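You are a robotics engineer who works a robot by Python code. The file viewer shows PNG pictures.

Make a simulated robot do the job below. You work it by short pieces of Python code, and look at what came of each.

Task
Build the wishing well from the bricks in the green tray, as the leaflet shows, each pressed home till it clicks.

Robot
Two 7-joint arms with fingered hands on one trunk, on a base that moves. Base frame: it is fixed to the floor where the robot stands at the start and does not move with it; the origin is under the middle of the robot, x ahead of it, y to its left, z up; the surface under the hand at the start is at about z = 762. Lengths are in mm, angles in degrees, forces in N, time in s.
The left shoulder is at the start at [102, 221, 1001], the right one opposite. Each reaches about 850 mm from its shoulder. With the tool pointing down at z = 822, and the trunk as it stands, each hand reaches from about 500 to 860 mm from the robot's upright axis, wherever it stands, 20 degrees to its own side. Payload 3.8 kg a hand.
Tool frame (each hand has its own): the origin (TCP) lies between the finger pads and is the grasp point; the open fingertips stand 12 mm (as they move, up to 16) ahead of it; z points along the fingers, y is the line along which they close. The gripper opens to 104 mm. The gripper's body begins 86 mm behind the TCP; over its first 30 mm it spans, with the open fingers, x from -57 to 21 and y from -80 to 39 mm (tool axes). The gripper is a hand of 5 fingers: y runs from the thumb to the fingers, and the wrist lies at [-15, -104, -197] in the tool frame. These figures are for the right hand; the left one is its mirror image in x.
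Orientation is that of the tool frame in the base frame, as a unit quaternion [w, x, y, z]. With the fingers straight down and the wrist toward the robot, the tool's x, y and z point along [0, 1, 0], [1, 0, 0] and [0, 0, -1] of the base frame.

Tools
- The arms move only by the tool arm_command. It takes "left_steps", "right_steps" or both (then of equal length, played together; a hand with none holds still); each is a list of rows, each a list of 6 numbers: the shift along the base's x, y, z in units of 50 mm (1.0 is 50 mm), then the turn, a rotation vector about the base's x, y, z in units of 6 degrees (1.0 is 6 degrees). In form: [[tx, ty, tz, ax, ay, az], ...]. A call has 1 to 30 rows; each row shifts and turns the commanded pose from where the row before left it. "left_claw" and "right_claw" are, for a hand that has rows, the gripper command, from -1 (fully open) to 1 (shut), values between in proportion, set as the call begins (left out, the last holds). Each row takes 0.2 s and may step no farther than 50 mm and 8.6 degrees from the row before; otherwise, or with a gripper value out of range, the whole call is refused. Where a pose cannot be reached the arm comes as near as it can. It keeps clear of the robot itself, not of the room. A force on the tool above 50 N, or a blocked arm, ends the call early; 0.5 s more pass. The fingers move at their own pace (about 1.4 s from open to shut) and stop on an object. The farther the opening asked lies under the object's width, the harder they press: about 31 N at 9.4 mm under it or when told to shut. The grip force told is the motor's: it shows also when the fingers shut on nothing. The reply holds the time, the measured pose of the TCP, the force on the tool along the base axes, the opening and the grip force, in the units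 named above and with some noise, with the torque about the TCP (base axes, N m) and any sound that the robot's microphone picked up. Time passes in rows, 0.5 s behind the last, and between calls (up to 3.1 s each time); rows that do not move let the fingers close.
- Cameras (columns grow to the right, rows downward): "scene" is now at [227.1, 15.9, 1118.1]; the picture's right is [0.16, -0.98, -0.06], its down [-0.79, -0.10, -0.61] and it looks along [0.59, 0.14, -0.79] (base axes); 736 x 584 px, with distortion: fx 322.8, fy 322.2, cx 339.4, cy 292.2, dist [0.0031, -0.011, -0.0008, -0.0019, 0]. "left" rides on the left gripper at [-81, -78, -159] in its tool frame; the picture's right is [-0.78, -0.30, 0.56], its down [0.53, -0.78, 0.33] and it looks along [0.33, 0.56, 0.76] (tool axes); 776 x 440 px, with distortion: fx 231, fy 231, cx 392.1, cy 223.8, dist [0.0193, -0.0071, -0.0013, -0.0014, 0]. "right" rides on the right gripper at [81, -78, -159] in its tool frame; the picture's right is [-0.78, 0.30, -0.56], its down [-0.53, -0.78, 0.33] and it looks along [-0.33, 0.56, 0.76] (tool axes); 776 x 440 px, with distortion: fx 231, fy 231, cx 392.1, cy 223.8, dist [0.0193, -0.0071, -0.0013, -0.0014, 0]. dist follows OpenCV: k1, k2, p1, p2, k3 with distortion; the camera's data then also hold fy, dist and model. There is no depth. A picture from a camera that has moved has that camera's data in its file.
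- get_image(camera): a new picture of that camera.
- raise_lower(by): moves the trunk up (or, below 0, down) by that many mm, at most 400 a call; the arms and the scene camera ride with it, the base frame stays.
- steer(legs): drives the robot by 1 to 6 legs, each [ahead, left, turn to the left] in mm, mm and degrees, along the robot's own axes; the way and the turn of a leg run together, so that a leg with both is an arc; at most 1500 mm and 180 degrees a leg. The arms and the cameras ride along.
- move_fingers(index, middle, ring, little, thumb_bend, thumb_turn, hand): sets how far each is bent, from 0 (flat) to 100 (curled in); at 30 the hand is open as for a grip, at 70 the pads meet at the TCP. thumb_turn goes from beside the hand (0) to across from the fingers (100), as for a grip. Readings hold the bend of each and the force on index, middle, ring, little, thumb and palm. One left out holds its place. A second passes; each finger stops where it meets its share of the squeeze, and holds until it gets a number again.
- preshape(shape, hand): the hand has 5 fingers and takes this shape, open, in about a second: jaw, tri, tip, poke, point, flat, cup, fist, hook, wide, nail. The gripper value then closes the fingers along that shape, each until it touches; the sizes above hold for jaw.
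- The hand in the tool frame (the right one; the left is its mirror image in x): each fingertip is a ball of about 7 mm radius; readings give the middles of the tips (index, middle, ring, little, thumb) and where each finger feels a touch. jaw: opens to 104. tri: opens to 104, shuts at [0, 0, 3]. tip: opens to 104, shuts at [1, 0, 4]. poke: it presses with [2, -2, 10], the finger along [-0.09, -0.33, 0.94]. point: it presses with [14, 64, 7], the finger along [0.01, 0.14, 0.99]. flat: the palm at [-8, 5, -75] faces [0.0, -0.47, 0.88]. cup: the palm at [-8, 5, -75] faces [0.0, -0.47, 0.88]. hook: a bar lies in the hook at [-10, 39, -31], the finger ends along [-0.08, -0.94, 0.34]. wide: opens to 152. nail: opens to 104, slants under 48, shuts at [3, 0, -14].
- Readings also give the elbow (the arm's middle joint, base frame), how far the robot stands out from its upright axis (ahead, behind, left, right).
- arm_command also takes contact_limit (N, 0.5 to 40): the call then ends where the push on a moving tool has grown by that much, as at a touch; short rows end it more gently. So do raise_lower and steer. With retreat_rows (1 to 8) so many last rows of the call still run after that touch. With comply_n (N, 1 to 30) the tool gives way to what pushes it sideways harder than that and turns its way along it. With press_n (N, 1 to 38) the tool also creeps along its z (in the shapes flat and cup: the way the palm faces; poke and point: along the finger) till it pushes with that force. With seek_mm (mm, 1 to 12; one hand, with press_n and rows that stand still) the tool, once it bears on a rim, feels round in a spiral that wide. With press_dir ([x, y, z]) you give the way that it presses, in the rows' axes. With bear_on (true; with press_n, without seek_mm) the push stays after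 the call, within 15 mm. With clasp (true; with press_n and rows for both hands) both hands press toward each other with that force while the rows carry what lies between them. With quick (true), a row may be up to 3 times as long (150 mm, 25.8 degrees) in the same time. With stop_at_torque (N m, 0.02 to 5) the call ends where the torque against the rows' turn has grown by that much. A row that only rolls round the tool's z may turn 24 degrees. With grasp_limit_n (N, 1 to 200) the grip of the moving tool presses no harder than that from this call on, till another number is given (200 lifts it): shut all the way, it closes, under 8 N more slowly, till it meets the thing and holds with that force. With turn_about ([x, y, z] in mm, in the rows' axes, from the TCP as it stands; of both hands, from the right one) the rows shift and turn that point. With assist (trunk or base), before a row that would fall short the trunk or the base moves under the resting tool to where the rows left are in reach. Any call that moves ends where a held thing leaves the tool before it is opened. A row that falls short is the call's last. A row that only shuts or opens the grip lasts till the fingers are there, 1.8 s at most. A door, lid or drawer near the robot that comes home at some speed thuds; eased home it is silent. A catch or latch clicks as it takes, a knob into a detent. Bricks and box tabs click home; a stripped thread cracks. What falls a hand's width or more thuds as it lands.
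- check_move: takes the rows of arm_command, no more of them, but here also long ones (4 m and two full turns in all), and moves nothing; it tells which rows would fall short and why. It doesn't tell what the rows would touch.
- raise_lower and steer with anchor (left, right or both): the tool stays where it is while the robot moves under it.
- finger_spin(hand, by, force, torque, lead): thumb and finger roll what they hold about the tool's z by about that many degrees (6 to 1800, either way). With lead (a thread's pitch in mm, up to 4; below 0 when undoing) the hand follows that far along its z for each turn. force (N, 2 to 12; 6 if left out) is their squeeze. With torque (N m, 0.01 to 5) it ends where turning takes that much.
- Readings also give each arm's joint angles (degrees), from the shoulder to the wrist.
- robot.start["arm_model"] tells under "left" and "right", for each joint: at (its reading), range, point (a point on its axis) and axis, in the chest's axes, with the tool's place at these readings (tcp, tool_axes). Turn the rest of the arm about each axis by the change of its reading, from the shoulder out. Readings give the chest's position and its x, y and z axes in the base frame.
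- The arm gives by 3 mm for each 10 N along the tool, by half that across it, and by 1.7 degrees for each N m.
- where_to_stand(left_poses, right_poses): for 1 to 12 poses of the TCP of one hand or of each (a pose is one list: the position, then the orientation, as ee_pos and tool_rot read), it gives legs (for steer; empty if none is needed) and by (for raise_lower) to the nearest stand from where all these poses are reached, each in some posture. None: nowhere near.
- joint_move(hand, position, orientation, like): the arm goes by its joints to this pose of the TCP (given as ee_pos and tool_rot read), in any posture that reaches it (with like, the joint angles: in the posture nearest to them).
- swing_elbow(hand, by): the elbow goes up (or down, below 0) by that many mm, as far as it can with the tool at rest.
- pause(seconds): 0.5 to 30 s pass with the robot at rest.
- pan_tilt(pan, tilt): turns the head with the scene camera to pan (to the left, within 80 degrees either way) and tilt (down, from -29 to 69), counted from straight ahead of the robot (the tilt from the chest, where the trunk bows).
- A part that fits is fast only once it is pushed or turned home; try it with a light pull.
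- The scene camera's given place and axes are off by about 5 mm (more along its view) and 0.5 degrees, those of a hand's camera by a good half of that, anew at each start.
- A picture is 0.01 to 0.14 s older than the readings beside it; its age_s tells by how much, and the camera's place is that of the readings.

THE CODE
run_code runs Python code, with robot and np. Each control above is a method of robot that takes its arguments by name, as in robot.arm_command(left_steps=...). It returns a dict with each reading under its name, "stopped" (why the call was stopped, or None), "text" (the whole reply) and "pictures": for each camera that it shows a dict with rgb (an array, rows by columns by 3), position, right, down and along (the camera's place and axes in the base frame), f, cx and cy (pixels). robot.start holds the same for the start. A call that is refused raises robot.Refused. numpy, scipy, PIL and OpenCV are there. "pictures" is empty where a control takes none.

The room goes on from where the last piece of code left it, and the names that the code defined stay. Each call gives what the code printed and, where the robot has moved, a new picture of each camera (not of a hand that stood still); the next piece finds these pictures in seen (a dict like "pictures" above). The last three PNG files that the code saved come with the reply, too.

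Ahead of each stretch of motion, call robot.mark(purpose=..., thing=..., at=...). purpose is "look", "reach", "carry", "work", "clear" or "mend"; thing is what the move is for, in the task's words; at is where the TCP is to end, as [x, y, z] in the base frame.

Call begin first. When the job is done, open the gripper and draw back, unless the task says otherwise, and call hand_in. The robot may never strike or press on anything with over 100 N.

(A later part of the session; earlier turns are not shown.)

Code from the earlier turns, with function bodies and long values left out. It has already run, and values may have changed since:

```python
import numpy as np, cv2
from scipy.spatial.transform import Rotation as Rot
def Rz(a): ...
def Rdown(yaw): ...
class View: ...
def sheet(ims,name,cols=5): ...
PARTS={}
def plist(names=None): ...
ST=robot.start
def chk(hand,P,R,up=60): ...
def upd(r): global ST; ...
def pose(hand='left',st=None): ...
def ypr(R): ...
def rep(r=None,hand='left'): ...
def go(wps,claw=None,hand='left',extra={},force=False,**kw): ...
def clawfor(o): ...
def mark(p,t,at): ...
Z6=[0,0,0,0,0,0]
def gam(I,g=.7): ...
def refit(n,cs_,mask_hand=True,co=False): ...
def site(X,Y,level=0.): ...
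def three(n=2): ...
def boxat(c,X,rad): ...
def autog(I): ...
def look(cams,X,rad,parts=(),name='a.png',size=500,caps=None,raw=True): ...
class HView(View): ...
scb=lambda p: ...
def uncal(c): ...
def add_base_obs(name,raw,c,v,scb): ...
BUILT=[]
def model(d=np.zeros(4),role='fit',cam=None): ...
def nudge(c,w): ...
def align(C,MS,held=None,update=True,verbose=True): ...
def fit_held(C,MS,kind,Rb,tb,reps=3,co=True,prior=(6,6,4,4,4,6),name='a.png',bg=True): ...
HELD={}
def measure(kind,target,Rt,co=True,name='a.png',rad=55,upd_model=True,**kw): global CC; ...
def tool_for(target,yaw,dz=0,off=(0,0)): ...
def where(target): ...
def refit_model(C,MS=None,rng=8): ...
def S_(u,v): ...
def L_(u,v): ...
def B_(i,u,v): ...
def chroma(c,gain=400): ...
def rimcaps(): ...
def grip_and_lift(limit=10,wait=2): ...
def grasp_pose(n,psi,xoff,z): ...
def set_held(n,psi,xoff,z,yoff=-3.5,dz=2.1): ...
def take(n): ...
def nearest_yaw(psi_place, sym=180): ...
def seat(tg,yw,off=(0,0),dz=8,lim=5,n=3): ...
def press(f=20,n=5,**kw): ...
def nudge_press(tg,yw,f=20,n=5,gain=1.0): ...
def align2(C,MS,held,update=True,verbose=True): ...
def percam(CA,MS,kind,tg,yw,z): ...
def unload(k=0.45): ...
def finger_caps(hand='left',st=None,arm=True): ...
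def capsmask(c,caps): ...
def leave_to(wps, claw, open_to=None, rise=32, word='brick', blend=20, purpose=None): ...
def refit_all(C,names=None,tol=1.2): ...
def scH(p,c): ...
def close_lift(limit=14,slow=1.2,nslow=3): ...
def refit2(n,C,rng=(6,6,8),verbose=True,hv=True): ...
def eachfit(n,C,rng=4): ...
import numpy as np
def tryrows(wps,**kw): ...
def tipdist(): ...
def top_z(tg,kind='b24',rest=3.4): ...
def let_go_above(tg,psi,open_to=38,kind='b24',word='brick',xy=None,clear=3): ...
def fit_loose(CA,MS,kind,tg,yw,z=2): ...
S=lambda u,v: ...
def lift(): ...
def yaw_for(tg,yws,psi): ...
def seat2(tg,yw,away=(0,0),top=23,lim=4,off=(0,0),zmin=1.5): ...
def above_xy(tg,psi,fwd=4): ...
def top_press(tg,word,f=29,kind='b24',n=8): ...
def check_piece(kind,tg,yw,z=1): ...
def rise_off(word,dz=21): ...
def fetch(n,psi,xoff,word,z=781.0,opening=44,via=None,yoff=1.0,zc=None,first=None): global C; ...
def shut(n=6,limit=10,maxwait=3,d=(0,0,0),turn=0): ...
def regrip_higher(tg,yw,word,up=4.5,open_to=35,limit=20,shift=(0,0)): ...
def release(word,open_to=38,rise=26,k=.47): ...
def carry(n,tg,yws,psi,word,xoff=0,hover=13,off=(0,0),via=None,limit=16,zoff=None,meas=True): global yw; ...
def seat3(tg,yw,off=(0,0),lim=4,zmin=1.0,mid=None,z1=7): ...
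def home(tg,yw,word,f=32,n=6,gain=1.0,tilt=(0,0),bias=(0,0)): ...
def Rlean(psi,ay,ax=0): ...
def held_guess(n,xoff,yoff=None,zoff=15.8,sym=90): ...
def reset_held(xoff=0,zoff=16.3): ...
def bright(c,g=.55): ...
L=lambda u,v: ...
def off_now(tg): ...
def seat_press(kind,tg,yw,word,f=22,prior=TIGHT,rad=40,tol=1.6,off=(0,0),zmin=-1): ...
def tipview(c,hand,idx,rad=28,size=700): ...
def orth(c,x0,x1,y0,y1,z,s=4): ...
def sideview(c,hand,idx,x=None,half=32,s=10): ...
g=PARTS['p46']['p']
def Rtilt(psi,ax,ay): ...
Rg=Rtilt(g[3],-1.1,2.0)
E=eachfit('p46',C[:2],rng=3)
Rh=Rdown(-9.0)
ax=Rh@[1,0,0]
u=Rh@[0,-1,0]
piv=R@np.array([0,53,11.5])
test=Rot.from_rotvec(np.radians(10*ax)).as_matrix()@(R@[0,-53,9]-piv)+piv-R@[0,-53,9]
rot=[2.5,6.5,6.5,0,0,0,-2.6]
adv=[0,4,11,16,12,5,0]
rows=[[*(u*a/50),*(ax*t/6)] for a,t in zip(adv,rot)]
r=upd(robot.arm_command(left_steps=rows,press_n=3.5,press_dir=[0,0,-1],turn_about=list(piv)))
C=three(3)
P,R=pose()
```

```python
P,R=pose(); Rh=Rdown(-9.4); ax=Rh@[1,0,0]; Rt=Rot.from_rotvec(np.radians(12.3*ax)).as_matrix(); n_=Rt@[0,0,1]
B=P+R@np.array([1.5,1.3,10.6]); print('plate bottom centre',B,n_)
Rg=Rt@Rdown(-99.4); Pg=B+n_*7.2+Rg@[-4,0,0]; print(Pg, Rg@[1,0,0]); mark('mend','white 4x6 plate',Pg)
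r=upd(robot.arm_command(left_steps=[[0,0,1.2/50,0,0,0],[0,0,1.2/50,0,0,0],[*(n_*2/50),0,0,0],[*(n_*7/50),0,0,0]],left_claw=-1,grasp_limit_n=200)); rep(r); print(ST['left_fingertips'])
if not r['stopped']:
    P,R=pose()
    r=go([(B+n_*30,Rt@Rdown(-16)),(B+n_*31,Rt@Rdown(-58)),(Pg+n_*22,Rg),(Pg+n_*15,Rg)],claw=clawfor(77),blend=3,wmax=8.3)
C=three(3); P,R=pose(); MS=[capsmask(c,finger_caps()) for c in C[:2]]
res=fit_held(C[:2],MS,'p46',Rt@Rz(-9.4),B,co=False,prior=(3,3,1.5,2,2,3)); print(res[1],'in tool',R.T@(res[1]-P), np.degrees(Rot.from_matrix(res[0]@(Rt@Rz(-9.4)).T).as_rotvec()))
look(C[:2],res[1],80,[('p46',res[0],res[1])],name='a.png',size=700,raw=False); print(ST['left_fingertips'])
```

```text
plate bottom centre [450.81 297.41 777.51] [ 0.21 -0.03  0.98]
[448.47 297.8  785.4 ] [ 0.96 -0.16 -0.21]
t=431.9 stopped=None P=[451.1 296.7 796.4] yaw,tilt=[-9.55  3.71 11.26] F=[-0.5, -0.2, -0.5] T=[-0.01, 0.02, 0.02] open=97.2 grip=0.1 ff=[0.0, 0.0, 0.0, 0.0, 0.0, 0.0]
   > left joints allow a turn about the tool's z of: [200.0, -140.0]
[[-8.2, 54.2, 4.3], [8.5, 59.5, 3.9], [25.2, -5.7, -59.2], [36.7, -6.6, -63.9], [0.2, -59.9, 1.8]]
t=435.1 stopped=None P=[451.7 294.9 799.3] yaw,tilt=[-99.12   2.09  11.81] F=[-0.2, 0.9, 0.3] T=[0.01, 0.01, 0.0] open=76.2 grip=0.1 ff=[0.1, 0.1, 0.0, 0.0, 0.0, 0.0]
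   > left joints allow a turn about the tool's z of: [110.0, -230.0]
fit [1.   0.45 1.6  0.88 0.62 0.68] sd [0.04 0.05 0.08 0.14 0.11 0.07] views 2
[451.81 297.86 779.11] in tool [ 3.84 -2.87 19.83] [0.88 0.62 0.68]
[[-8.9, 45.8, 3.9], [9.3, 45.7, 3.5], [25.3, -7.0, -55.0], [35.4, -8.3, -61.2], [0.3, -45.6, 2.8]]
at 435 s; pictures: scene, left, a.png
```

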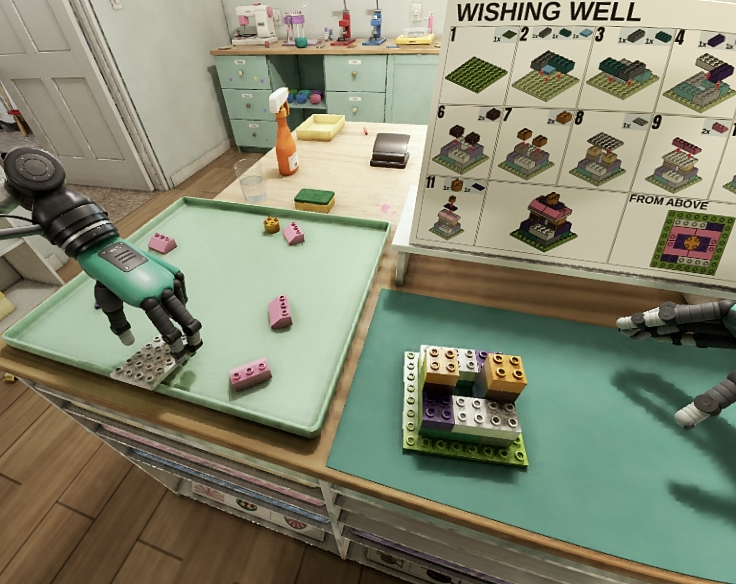

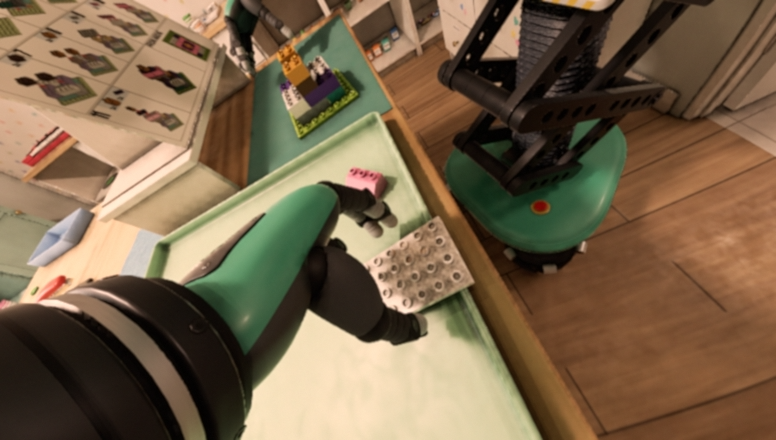

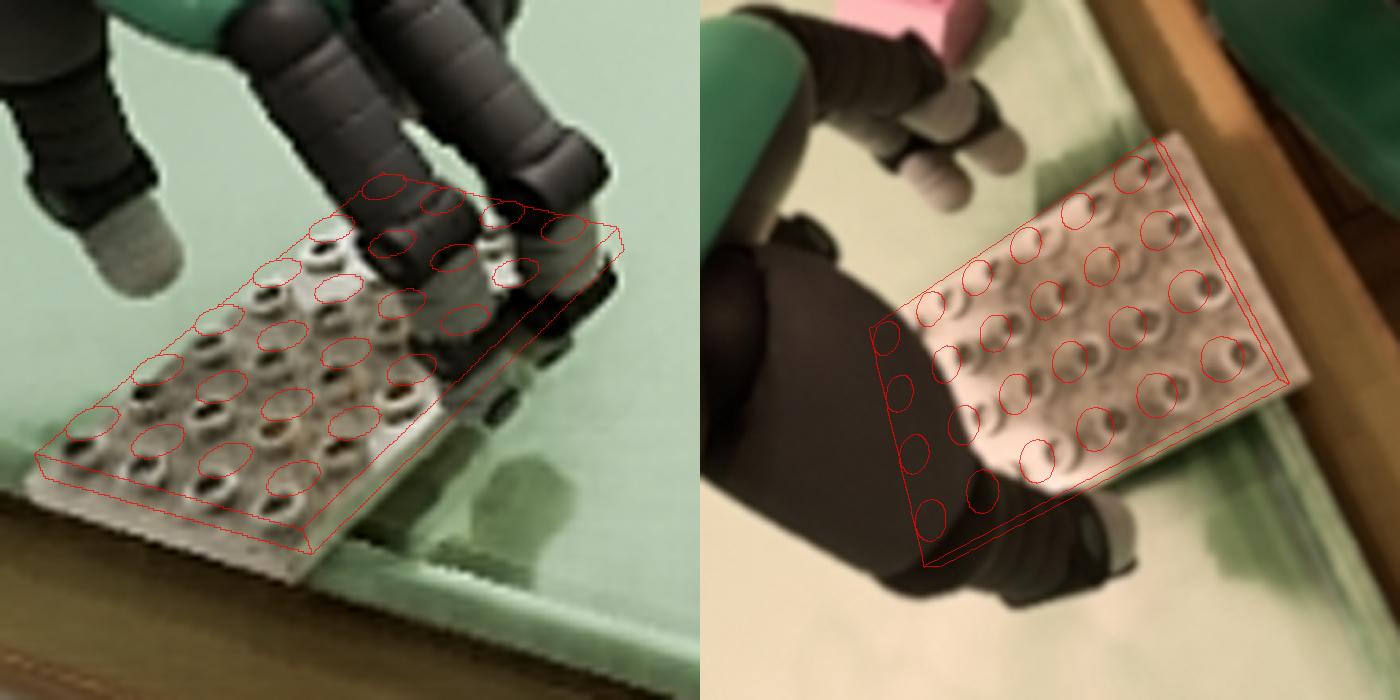

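```python
al=Rt@Rz(-9.4)@[1,0,0]
B1=B-al*5.5
res=fit_held(C[:2],MS,'p46',Rt@Rz(-9.4),B1,co=False,prior=(3,3,1.5,2,2,3),reps=4); print(res[1],'in tool',R.T@(res[1]-P), np.degrees(Rot.from_matrix(res[0]@(Rt@Rz(-9.4)).T).as_rotvec()))
for k in (0,1):
    r1=fit_held([C[k]],[MS[k]],'p46',res[0],res[1],co=False,prior=(2,2,.7,1,1,2)); print(C[k]['cam'],R.T@(r1[1]-P))
look(C[:2],res[1],80,[('p46',res[0],res[1])],name='a.png',size=700,raw=False)
print('plate axes in tool',R.T@res[0])
```

```text
fit [ 1.64 -0.12 -1.5  -0.34 -0.08 -0.04] sd [0.02 0.02 0.03 0.06 0.05 0.03] views 2
[447.15 298.17 777.19] in tool [-0.31 -2.43 22.68] [-0.34 -0.08 -0.04]
fit [-0.62 -0.41  0.59  0.86  0.41  0.03] sd [0.07 0.09 0.1  0.11 0.09 0.08] views 1
scene [-0.97 -1.93 22.21]
fit [-0.02 -0.08 -0.06 -0.46  0.2   0.03] sd [0.02 0.05 0.09 0.09 0.09 0.04] views 1
left [-0.3  -2.35 22.73]
plate axes in tool [[ 1.    0.01  0.  ]
 [ 0.01 -1.   -0.01]
 [ 0.    0.01 -1.  ]]
at 435 s; pictures: a.png
```

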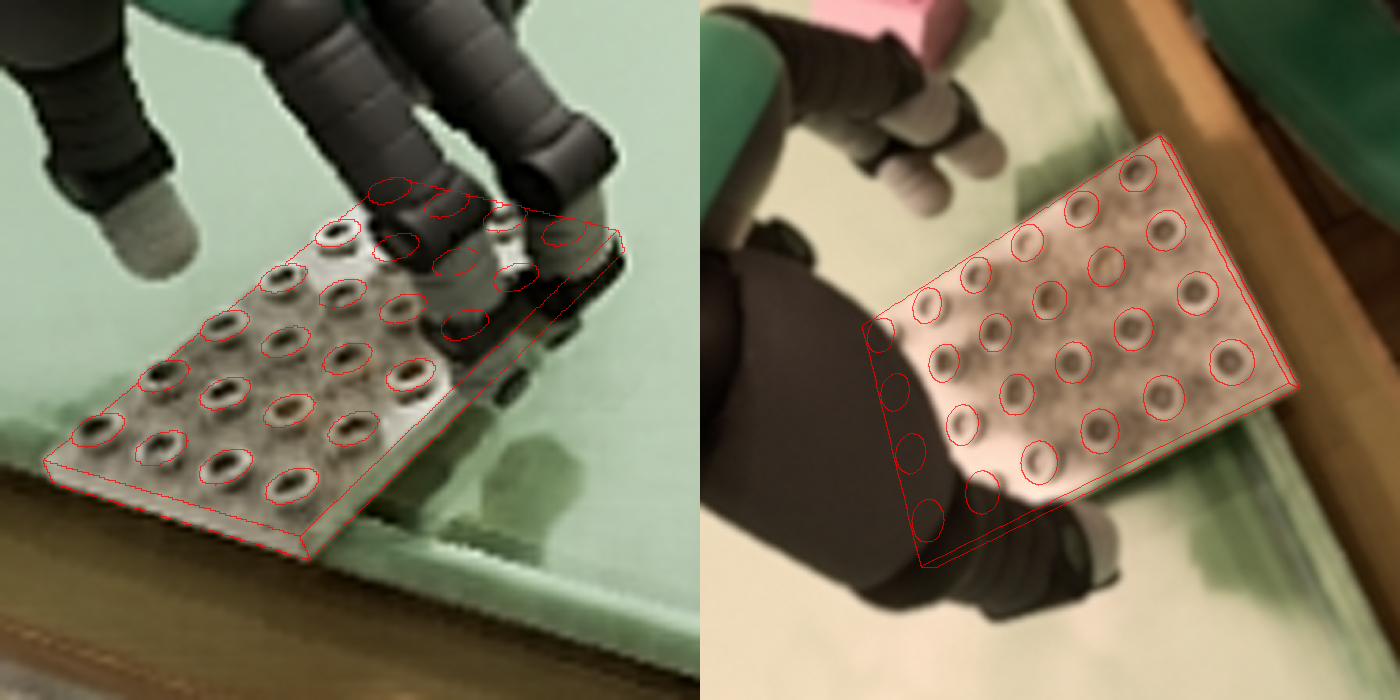

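```python
P,R=pose(); d=R@np.array([-3.4,-2.3,15.3]); d0=R@np.array([-3.4,-2.3,0]); dz=d-d0
rows=[[*((d0*.8+dz*.2)/50),0,0,0],[*((d0*.2+dz*.4)/50),0,0,0],[*(dz*.3/50),0,0,0],[*(dz*.1/50),0,0,0]]
r=upd(robot.arm_command(left_steps=rows,contact_limit=3)); rep(r)
if not r['stopped']:
    ok=shut(n=5,limit=10); print(ok,ST['left_fingertips'])
C=three(2); P,R=pose(); look(C[:2],res[1],70,[],name='a.png',size=700,raw=False)
```

```text
t=436.3 stopped=None P=[446.9 300.2 785.7] yaw,tilt=[-99.12   2.22  11.92] F=[-0.3, 0.3, 0.7] T=[-0.01, 0.01, -0.01] open=76.2 grip=0.0 ff=[0.0, 0.0, 0.0, 0.1, 0.1, 0.0]
   > left joints allow a turn about the tool's z of: [110.0, -230.0]
t=438.2 stopped=None P=[446.9 300.1 785.8] yaw,tilt=[-99.12   2.1   11.93] F=[0.3, 0.2, 0.4] T=[-0.02, 0.01, 0.02] open=58.9 grip=9.7 ff=[4.4, 5.1, 0.0, 0.0, 9.4, 0.1]
   > left_mean force: [0.1, -0.11, 0.09]
   > left_touch: [[-8.8, 31.9, 3.8], [8.6, 32.3, 3.9], -, -, [0.0, -31.7, 3.1]]
   > right_mean force: [0.01, 0.06, -0.14]
   > left joints allow a turn about the tool's z of: [110.0, -230.0]
tipdist 74.25 [ 37.   37.1 -37.2]
True [[-9.0, 37.0, 4.0], [7.8, 37.1, 4.0], [25.1, -6.6, -62.7], [36.4, -6.6, -69.6], [-0.1, -37.2, 3.6]]
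at 438 s; pictures: scene, left, a.png
```

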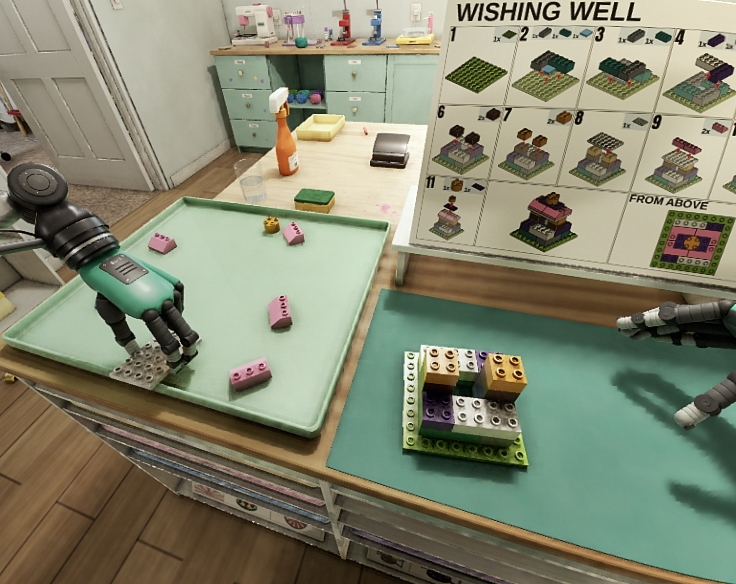

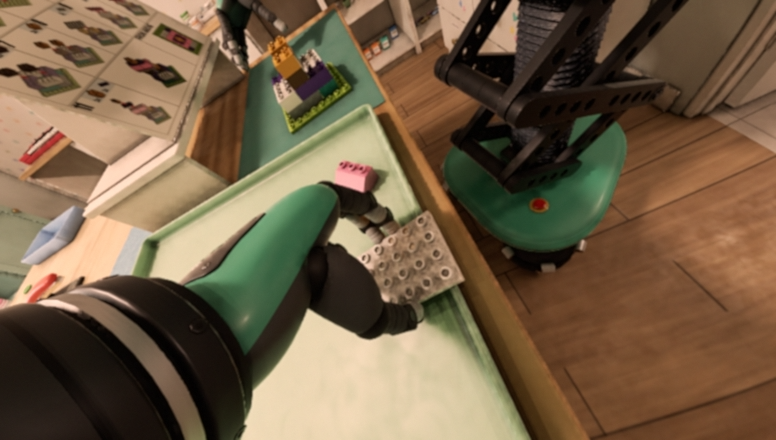

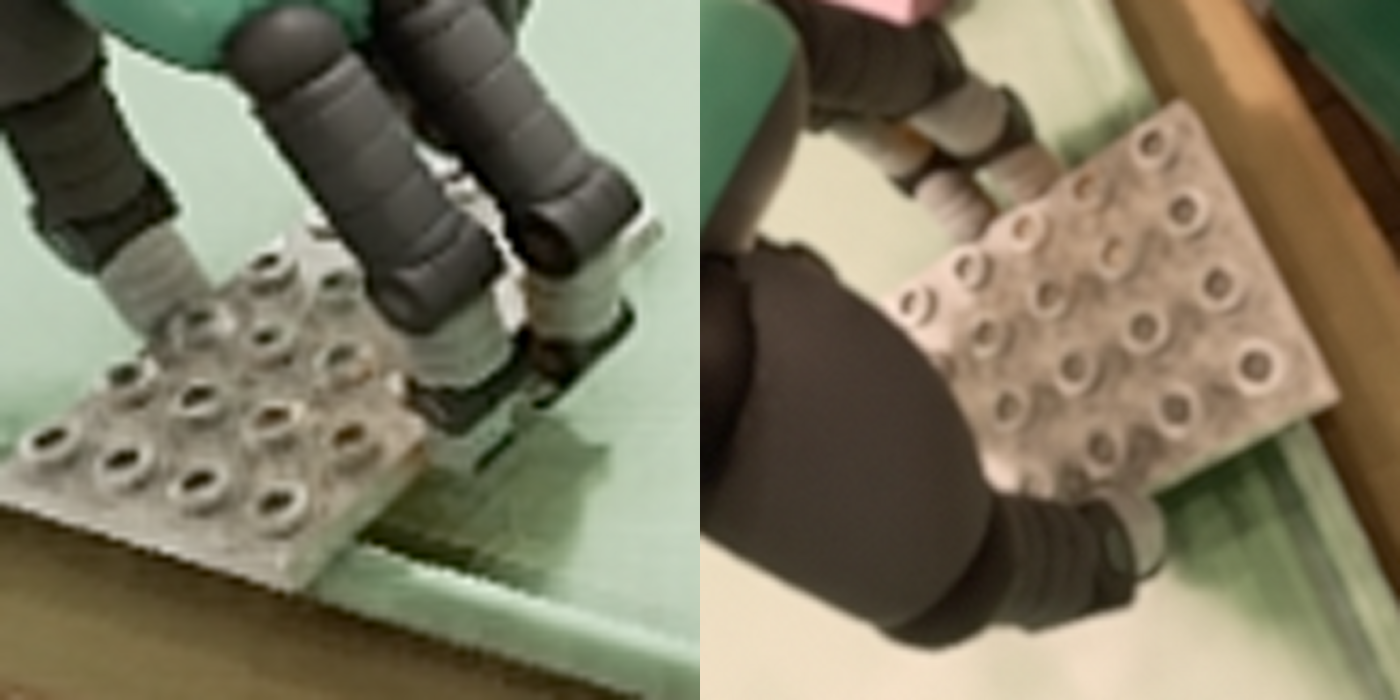

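```python
tg=(0,0,76.8); P,R=pose()
HELD['kind']='p46'; HELD['name']='p46'; HELD['R']=np.diag([1.,-1,-1]); HELD['t']=np.array([3.0,0.1,7.3])
for y_ in (90,-90):
    Pt,Rt_=tool_for(tg,y_,0); print(y_,Pt,ypr(Rt_),chk('left',Pt,Rt_,up=45))
mark('carry','white 4x6 plate',tool_for(tg,-90,3)[0])
r=upd(robot.arm_command(left_steps=[[0,0,.06,0,0,0],[.03,0,.16,0,0,0],[.06,0,.2,0,0,0]])); rep(r); print(tipdist())
C=three(2); P,R=pose(); MS=[capsmask(c,finger_caps()) for c in C[:2]]
res=fit_held(C[:2],MS,'p46',R@HELD['R'],P+R@HELD['t'],co=False,prior=(2,2,1.5,2,2,2)); print('in tool',R.T@(res[1]-P), np.degrees(Rot.from_matrix(R.T@res[0]@HELD['R'].T).as_rotvec()))
```

```text
90 [431.81 -94.99 852.7 ] [-1.88  0.    0.  ] (True, 'every row is in reach')
-90 [432.21 -89.   852.7 ] [178.12   0.     0.  ] (True, 'every row is in reach')
t=439.3 stopped=None P=[450.  299.6 806.5] yaw,tilt=[-99.12   2.1   11.93] F=[0.1, -0.6, -0.1] T=[0.0, 0.02, 0.01] open=58.9 grip=10.5 ff=[4.6, 5.0, 0.0, 0.1, 9.5, 0.0]
   > left_touch: [[-8.3, 31.8, 3.9], [8.3, 31.7, 3.6], -, -, [0.1, -31.7, 2.7]]
   > left joints allow a turn about the tool's z of: [110.0, -230.0]
74.25
fit [ 0.28  1.72 -1.8   0.14  0.62 -0.25] sd [0.02 0.02 0.03 0.06 0.05 0.03] views 2
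in tool [ 3.38 -1.64  9.07] [ 0.09 -0.63  0.24]
at 439 s; pictures: scene, left
```

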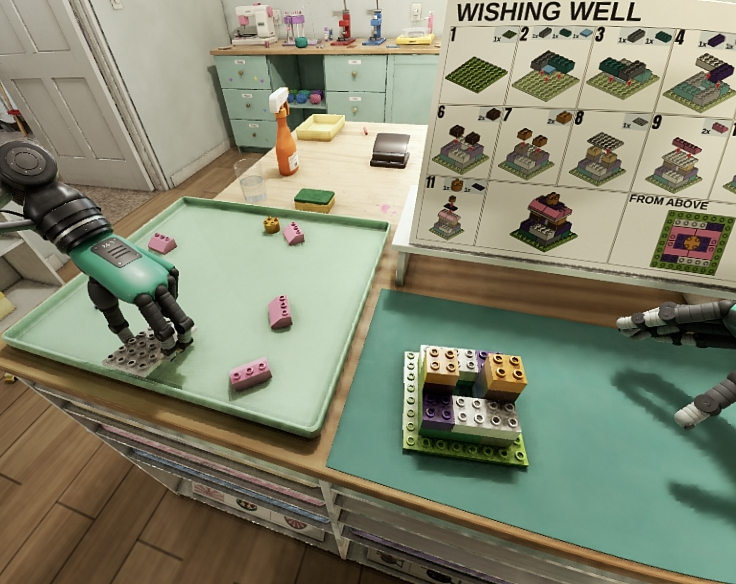

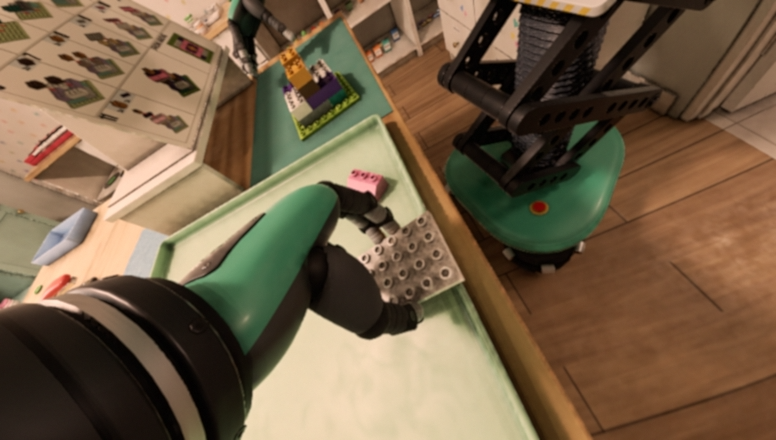

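```python
yw=-90; HELD['t']=np.array([3.3,0.0,8.3]); P,R=pose()
Ph,Rh=tool_for(tg,yw,11)
r=go([(P+[12,-40,35],R),(np.array([455,90,880.]),Rdown(-145)),(np.r_[Ph[:2]+[2,45],Ph[2]+14],Rh),(np.r_[Ph[:2]+[0,3],Ph[2]+9],Rh),(Ph,Rh)],blend=14)
print(tipdist())
if not r['stopped']: measure('p46',tg,yw,co=False,prior=(3,3,3,2,2,2),rad=75)
```

```text
t=443.2 stopped=None P=[432.5 -88.9 866.3] yaw,tilt=[178.38  -0.    -0.16] F=[0.0, -0.7, -0.1] T=[0.0, -0.03, 0.02] open=58.9 grip=10.3 ff=[4.4, 5.0, 0.0, 0.1, 9.5, 0.0]
   > left_touch: [[-9.8, 31.9, 4.5], [7.4, 32.0, 4.4], -, -, [0.6, -31.6, 3.4]]
   > left joints allow a turn about the tool's z of: [60.0, -230.0]
74.25
model shift [-0.1   0.11  0.22 -0.01] per camera [array([-0.23,  0.05, -0.14]), array([ 0.37, -0.18, -0.06]), array([-0.16,  0.06,  0.03])]
fit [-0.56  1.13 -0.98  1.04 -0.06 -0.43] sd [0.01 0.02 0.01 0.02 0.03 0.02] views 3
piece - site [-0.06  0.82 11.62] turn err [ 1.04 -0.22 -0.17] in tool [2.18 0.6  9.28] [ 0.03 -1.04  0.43]
at 443 s; pictures: scene, left, a.png
```

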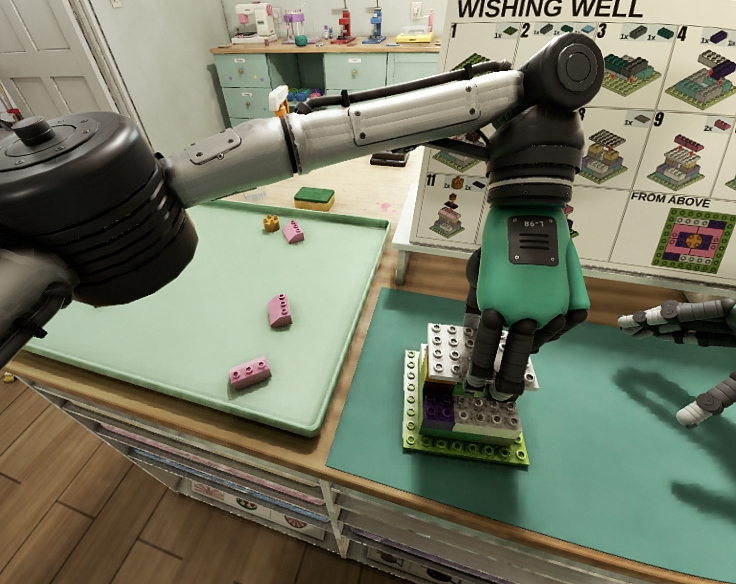

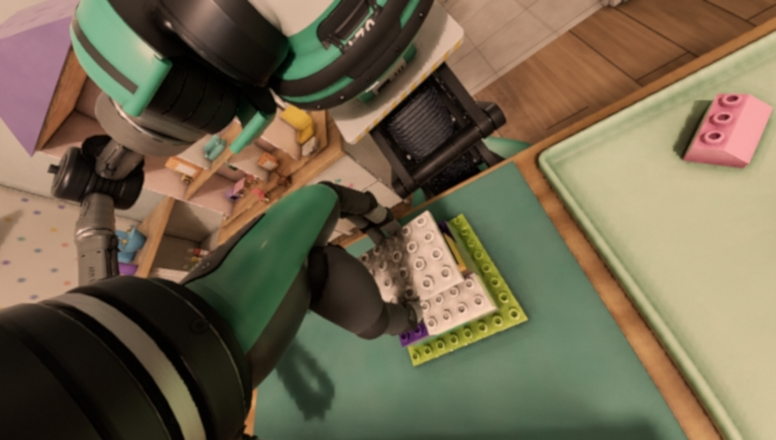

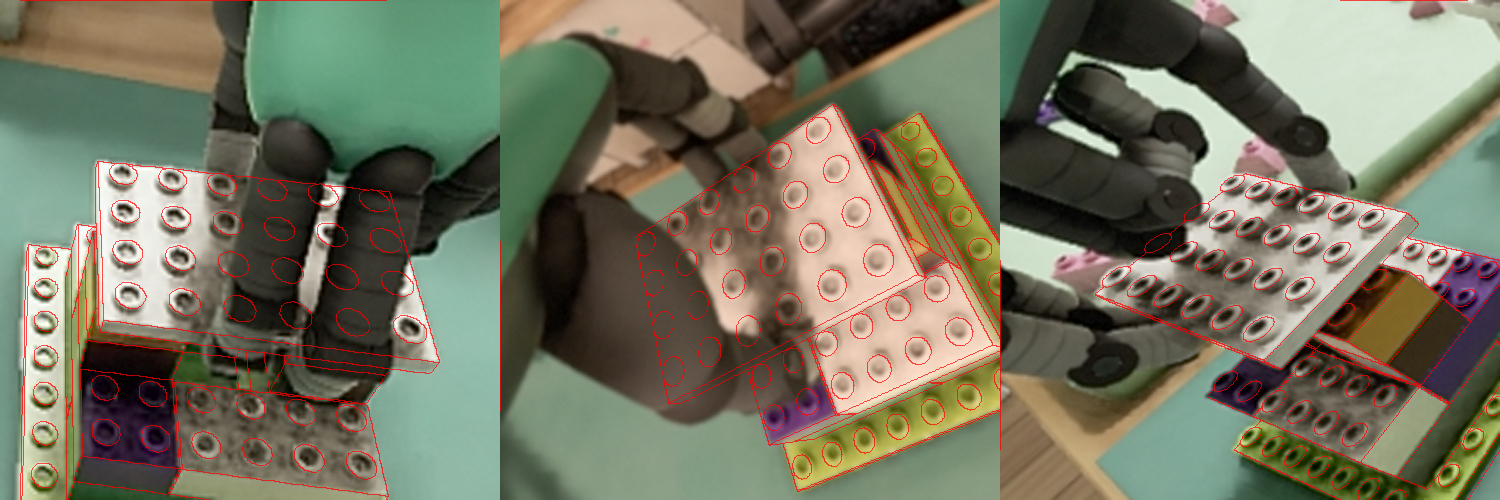

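```python
seat3(tg,yw,off=(0,0),lim=3,zmin=-1); print(tipdist())
measure('p46',tg,yw,co=False,prior=(2,2,2,1.5,1.5,1.5),rad=75); print(off_now(tg))
```

```text
t=444.9 stopped=stopped in row 6 (left hand): the force on the tool changed by as much as was asked; the commanded pose now lies on the row's line, as far along as the tool got P=[431.5 -89.6 856.6] yaw,tilt=[178.38  -0.73   0.25] F=[0.2, -0.7, 0.7] T=[-0.01, -0.01, 0.02] open=58.9 grip=10.3 ff=[4.5, 5.1, 0.0, 0.1, 9.6, 0.0]
   > left_touch: [[-8.7, 31.9, 3.5], [7.7, 32.2, 3.9], -, -, [0.0, -31.8, 4.1]]
   > left joints allow a turn about the tool's z of: [70.0, -280.0]
   > stopped in row 6 (left hand): the force on the tool changed by as much as was asked; the commanded pose now lies on the row's line, as far along as the tool got
   piece-site (if no slip) [-1.1  -0.03  1.95]
74.25
model shift [ 0.17 -0.18  0.85 -0.08] per camera [array([-0.19,  0.31, -0.19]), array([ 0.09, -0.33,  0.08]), array([0.04, 0.  , 0.01])]
fit [ 1.15 -0.28  1.61 -0.15 -0.48  0.11] sd [0.01 0.02 0.01 0.02 0.03 0.02] views 3
piece - site [-0.12 -0.11  3.56] turn err [ 0.16 -0.29  0.02] in tool [ 2.46 -0.56  7.67] [ 0.51 -0.9   0.33]
[-0.12 -0.11  3.56]
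at 445 s; pictures: scene, left, a.png
```

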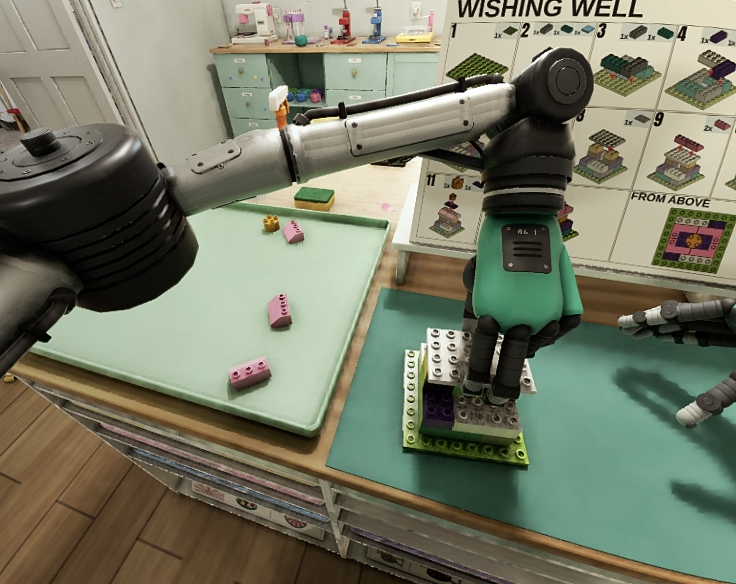

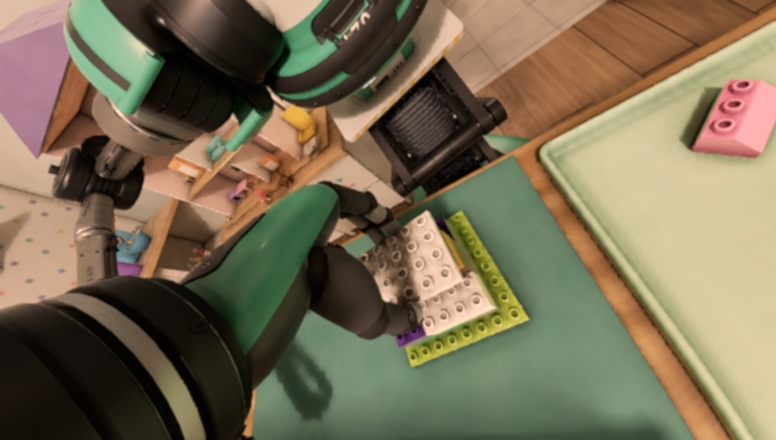

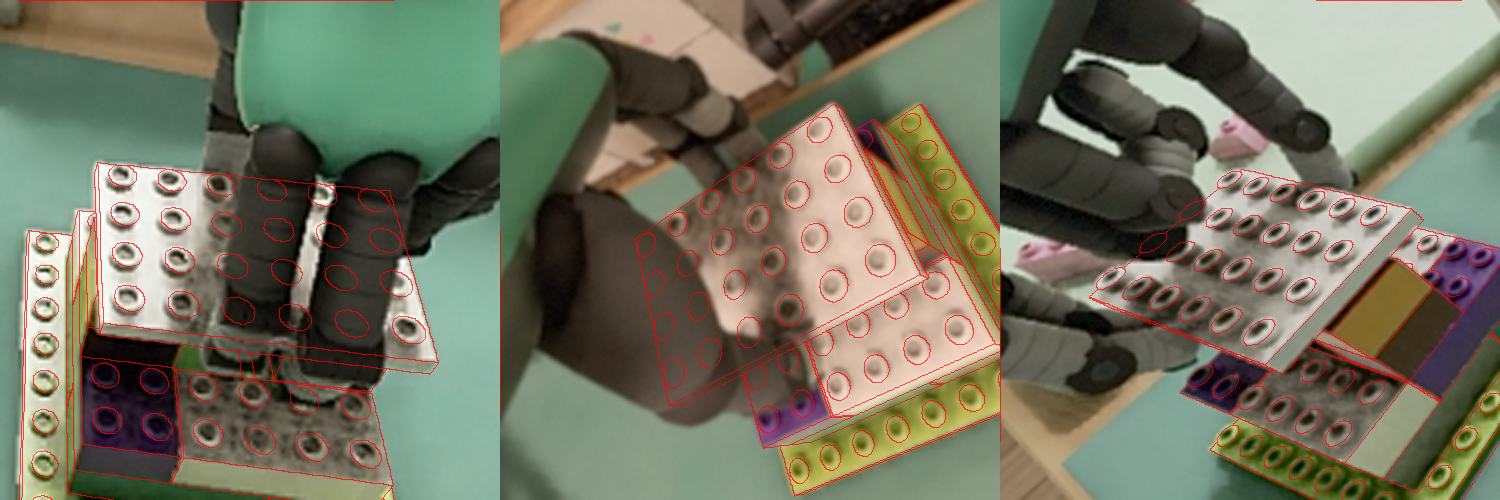

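```python
P,R=pose(); T=site(*tg)+[1.0,0,0]; T[2]=site(*tg)[2]+3.5+6.3+3.8+12.5+5
mark('clear','white 4x6 plate',T); d=T-P; w=np.degrees(Rot.from_matrix(Rdown(178.1)@R.T).as_rotvec())
rows=[[0,0,.2/50,0,0,0],[0,0,.5/50,0,0,0],[0,0,4/50,0,0,0],[d[0]/100,d[1]/100,9/50,*(w/12)],[d[0]/100,d[1]/100,(d[2]-13.7)/50,*(w/12)]]
r=upd(robot.arm_command(left_steps=rows,left_claw=clawfor(70))); rep(r)
res=check_piece('p46',tg,yw,3.4)
```

```text
t=446.9 stopped=None P=[432.6 -91.8 877.4] yaw,tilt=[178.22  -0.33  -0.16] F=[-0.5, 0.1, 0.6] T=[-0.03, 0.05, -0.03] open=72.5 grip=0.0 ff=[0.1, 0.1, 0.0, 0.0, 0.0, 0.0]
   > left joints allow a turn about the tool's z of: [60.0, -230.0]
fit [-0.06  0.11 -0.2   0.13 -0.14 -0.02] sd [0.01 0.01 0.01 0.02 0.03 0.02] views 3
piece - site [-0.06  0.1   3.2 ] turn [ 0.13 -0.14 -0.02]
at 447 s; pictures: scene, left, a.png
```

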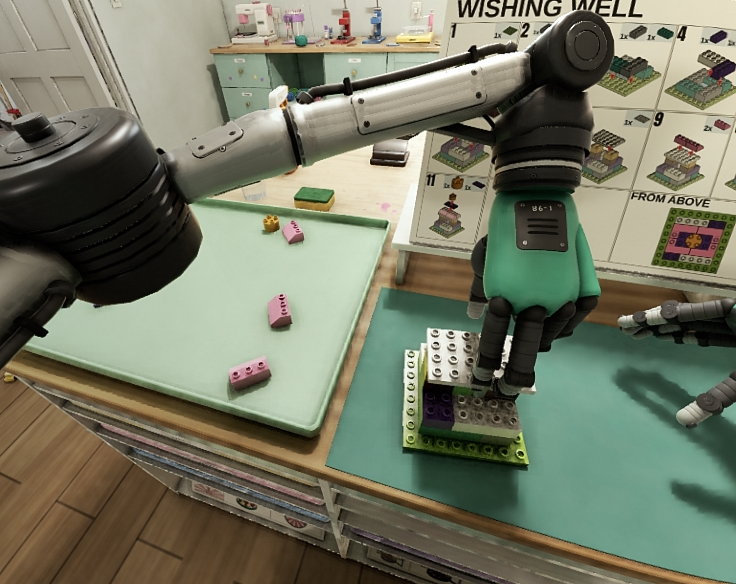

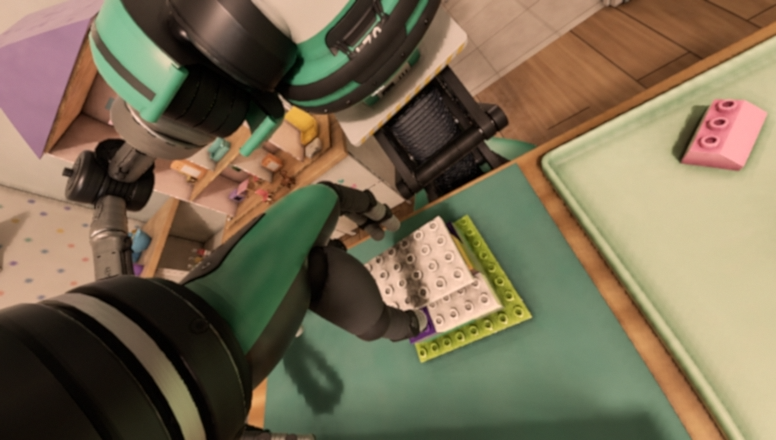

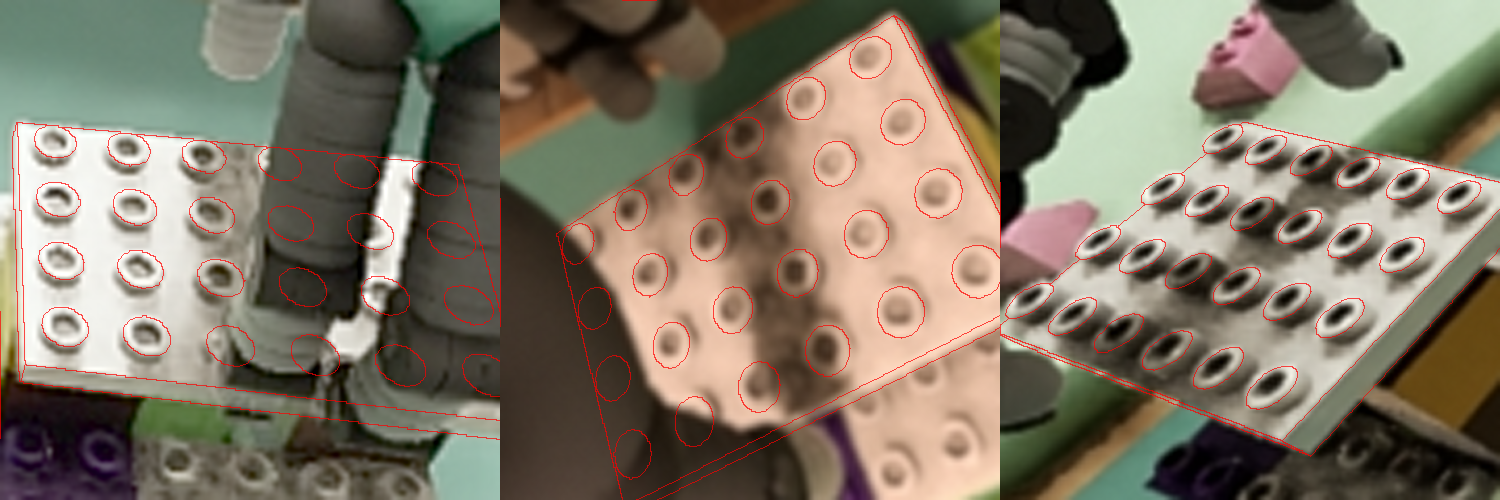

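```python
r=top_press(tg,'white 4x6 plate',f=32,kind='p46',n=11); print(r.get('heard'))
```

```text
t=451.7 stopped=None P=[430.2 -91.2 865.9] yaw,tilt=[178.22  -0.4    0.09] F=[-2.7, 2.7, 32.7] T=[0.13, 0.08, 0.01] open=0.3 grip=10.0 ff=[31.5, 0.1, 0.0, 0.1, 14.5, 0.0]
   > left_mean force: [-1.58, 1.01, 23.3]
   > left_touch: [[-5.9, 2.4, 8.4], -, -, -, [1.8, -5.2, 5.6]]
   > right_mean force: [0.05, 0.17, -0.09]
   > left joints allow a turn about the tool's z of: [60.0, -280.0]
   > heard: click
[[-7.8, -0.6, 2.7], [10.6, 0.7, 3.2], [24.8, -5.2, -65.6], [36.5, -5.8, -70.3], [1.1, -5.5, 2.0]]
click
at 452 s; pictures: scene, left
```

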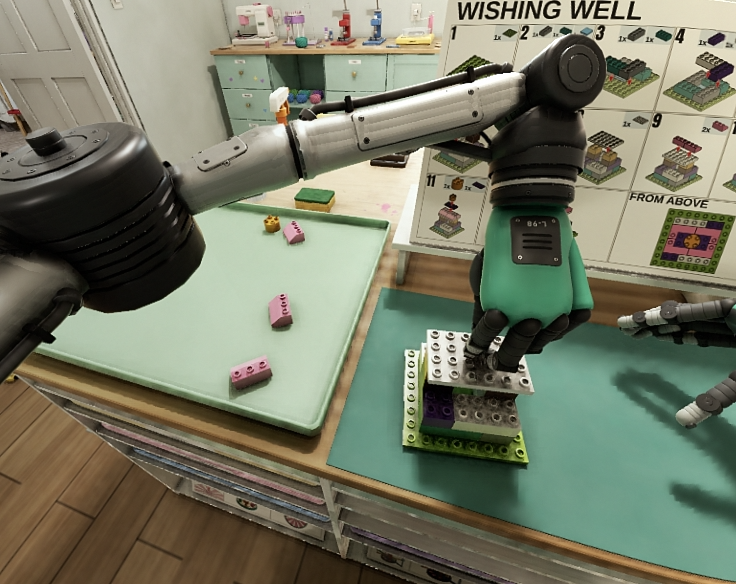

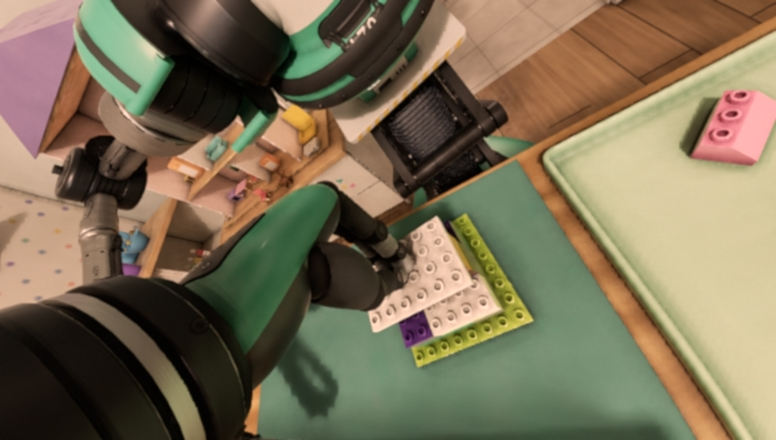

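```python
rise_off('white 4x6 plate',dz=26)
res=check_piece('p46',tg,yw,0.5)
C=three(3); look(C,site(0,0,70),75,[],name='b.png',size=500,raw=False)
```

```text
t=453.4 stopped=None P=[432.8 -91.5 879. ] yaw,tilt=[178.38  -0.33  -0.16] F=[0.8, 0.0, -0.3] T=[0.04, -0.01, 0.0] open=0.3 grip=10.0 ff=[0.0, 0.0, 0.0, 0.0, 0.1, 0.1]
   > left joints allow a turn about the tool's z of: [60.0, -230.0]
fit [-0.01  0.09 -0.68  0.15 -0.12 -0.03] sd [0.01 0.01 0.01 0.02 0.03 0.02] views 3
piece - site [-0.02  0.09 -0.18] turn [ 0.15 -0.12 -0.03]
at 453 s; pictures: scene, left, a.png, b.png
```

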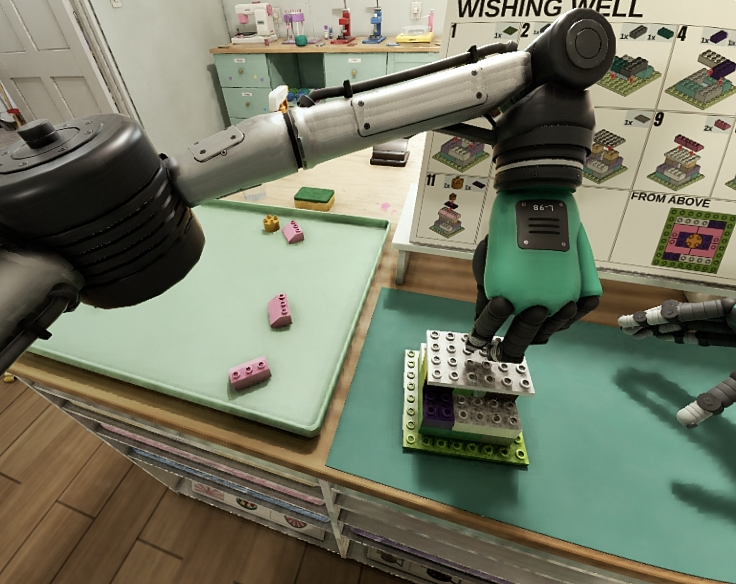

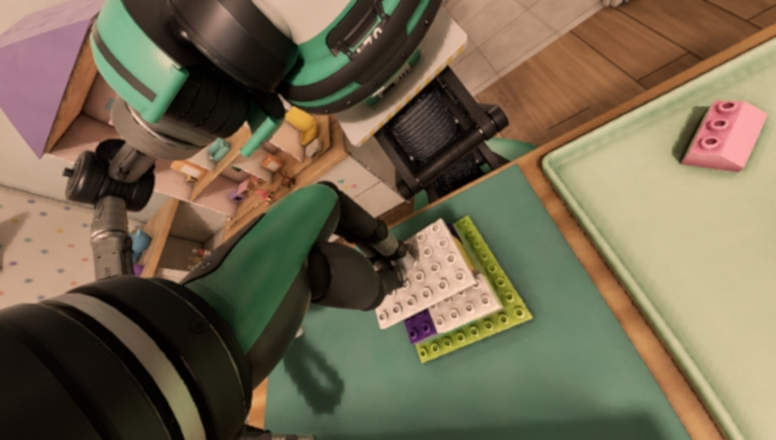

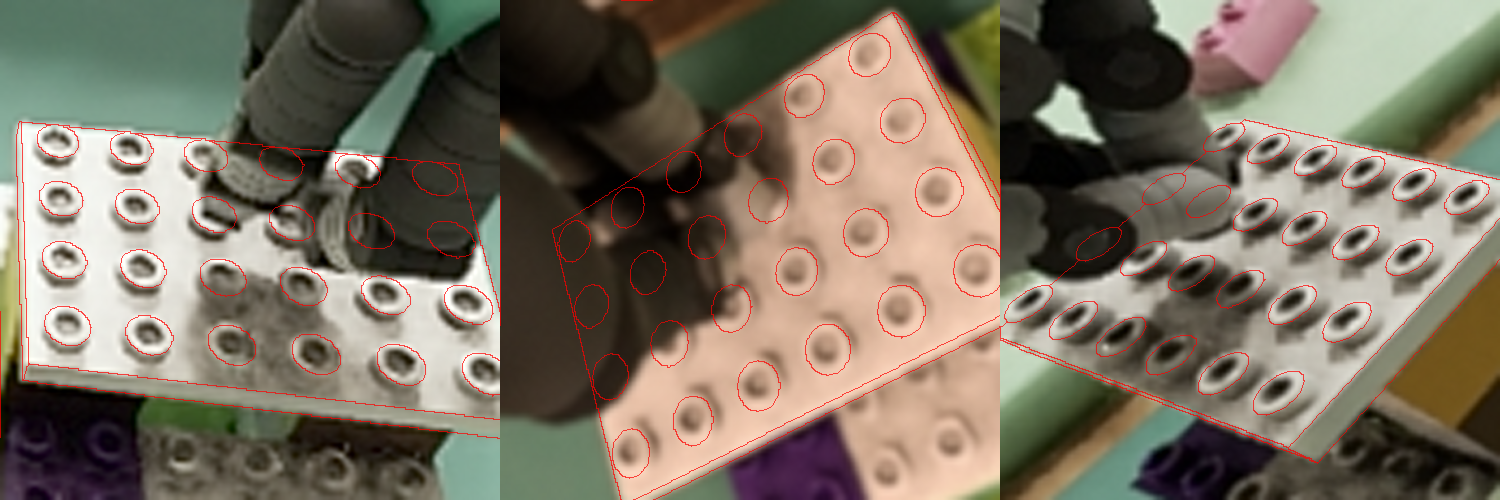

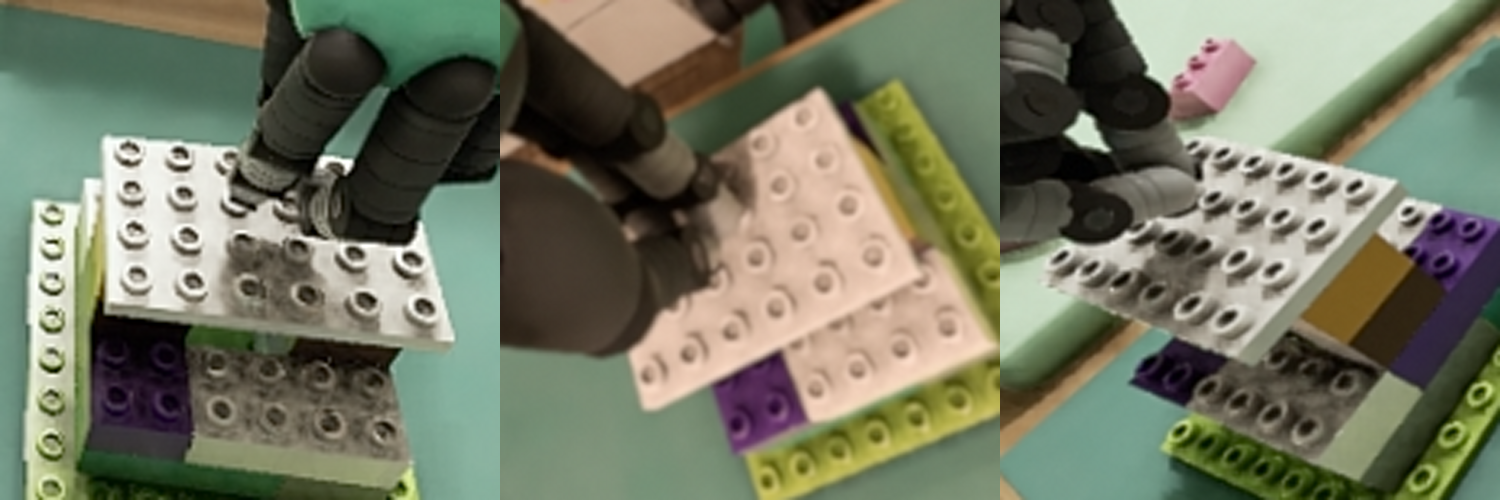

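```python
BUILT.append(('P46','p46',0,0,76.8,90)); take('p46')
def chk2(P,psi,up=40,ay=0,ax=0):
    P0,R0=pose(); p0=ypr(R0)[0]; p0=p0-360 if p0>140 else p0
    Rm=Rdown((p0+psi)/2); Rn=Rlean(psi,ay,ax); Pm=(P0+np.array(P))/2; Pm[2]=max(Pm[2],870)
    def row(Pa,Ra,Pb,Rb): return [*((np.array(Pb)-Pa)/50),*(np.degrees(Rot.from_matrix(Rb@Ra.T).as_rotvec())/6)]
    Pu=np.array(P)+[0,0,up]
    r=robot.check_move(left_steps=[row(P0,R0,Pm,Rm),row(Pm,Rm,Pu,Rn),[0,0,-up/50,0,0,0]]); return r['text'].split('\n')[0][:230]
for n,psis in (('slope1',[30.8]),('slope2',[67]),('slope3',[-158.6]),('slope4',[122,-238])):
    for psi in psis: print(n,psi,chk2(np.r_[PARTS[n]['p'][:2],786],psi))
for z in (872,890): print('place +90',z,chk2(np.r_[site(-13,24,0)[:2],z],88,up=15))
C=three(4); I=C[0]['rgb']; 
sheet([cv2.resize(autog(I[95:190,636:736]),None,fx=7,fy=7,interpolation=cv2.INTER_CUBIC)[:665,:665],cv2.resize(autog(I[195:290,636:736]),None,fx=7,fy=7,interpolation=cv2.INTER_CUBIC)[:665,:665]],'a.png',2)
```

```text
slope1 30.8 every row is in reach
slope2 67 every row is in reach
slope3 -158.6 every row is in reach
slope4 122 left hand would fall short: row 3 (row 3: joint 3, 7 at its end (1 is at the shoulder); short by 32.0 mm and 1.0 degrees; another posture of the arm reaches the last pose; with assist the robot looks for a place from which the row
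slope4 -238 every row is in reach
place +90 872 every row is in reach
place +90 890 every row is in reach
at 453 s; pictures: scene, a.png
```

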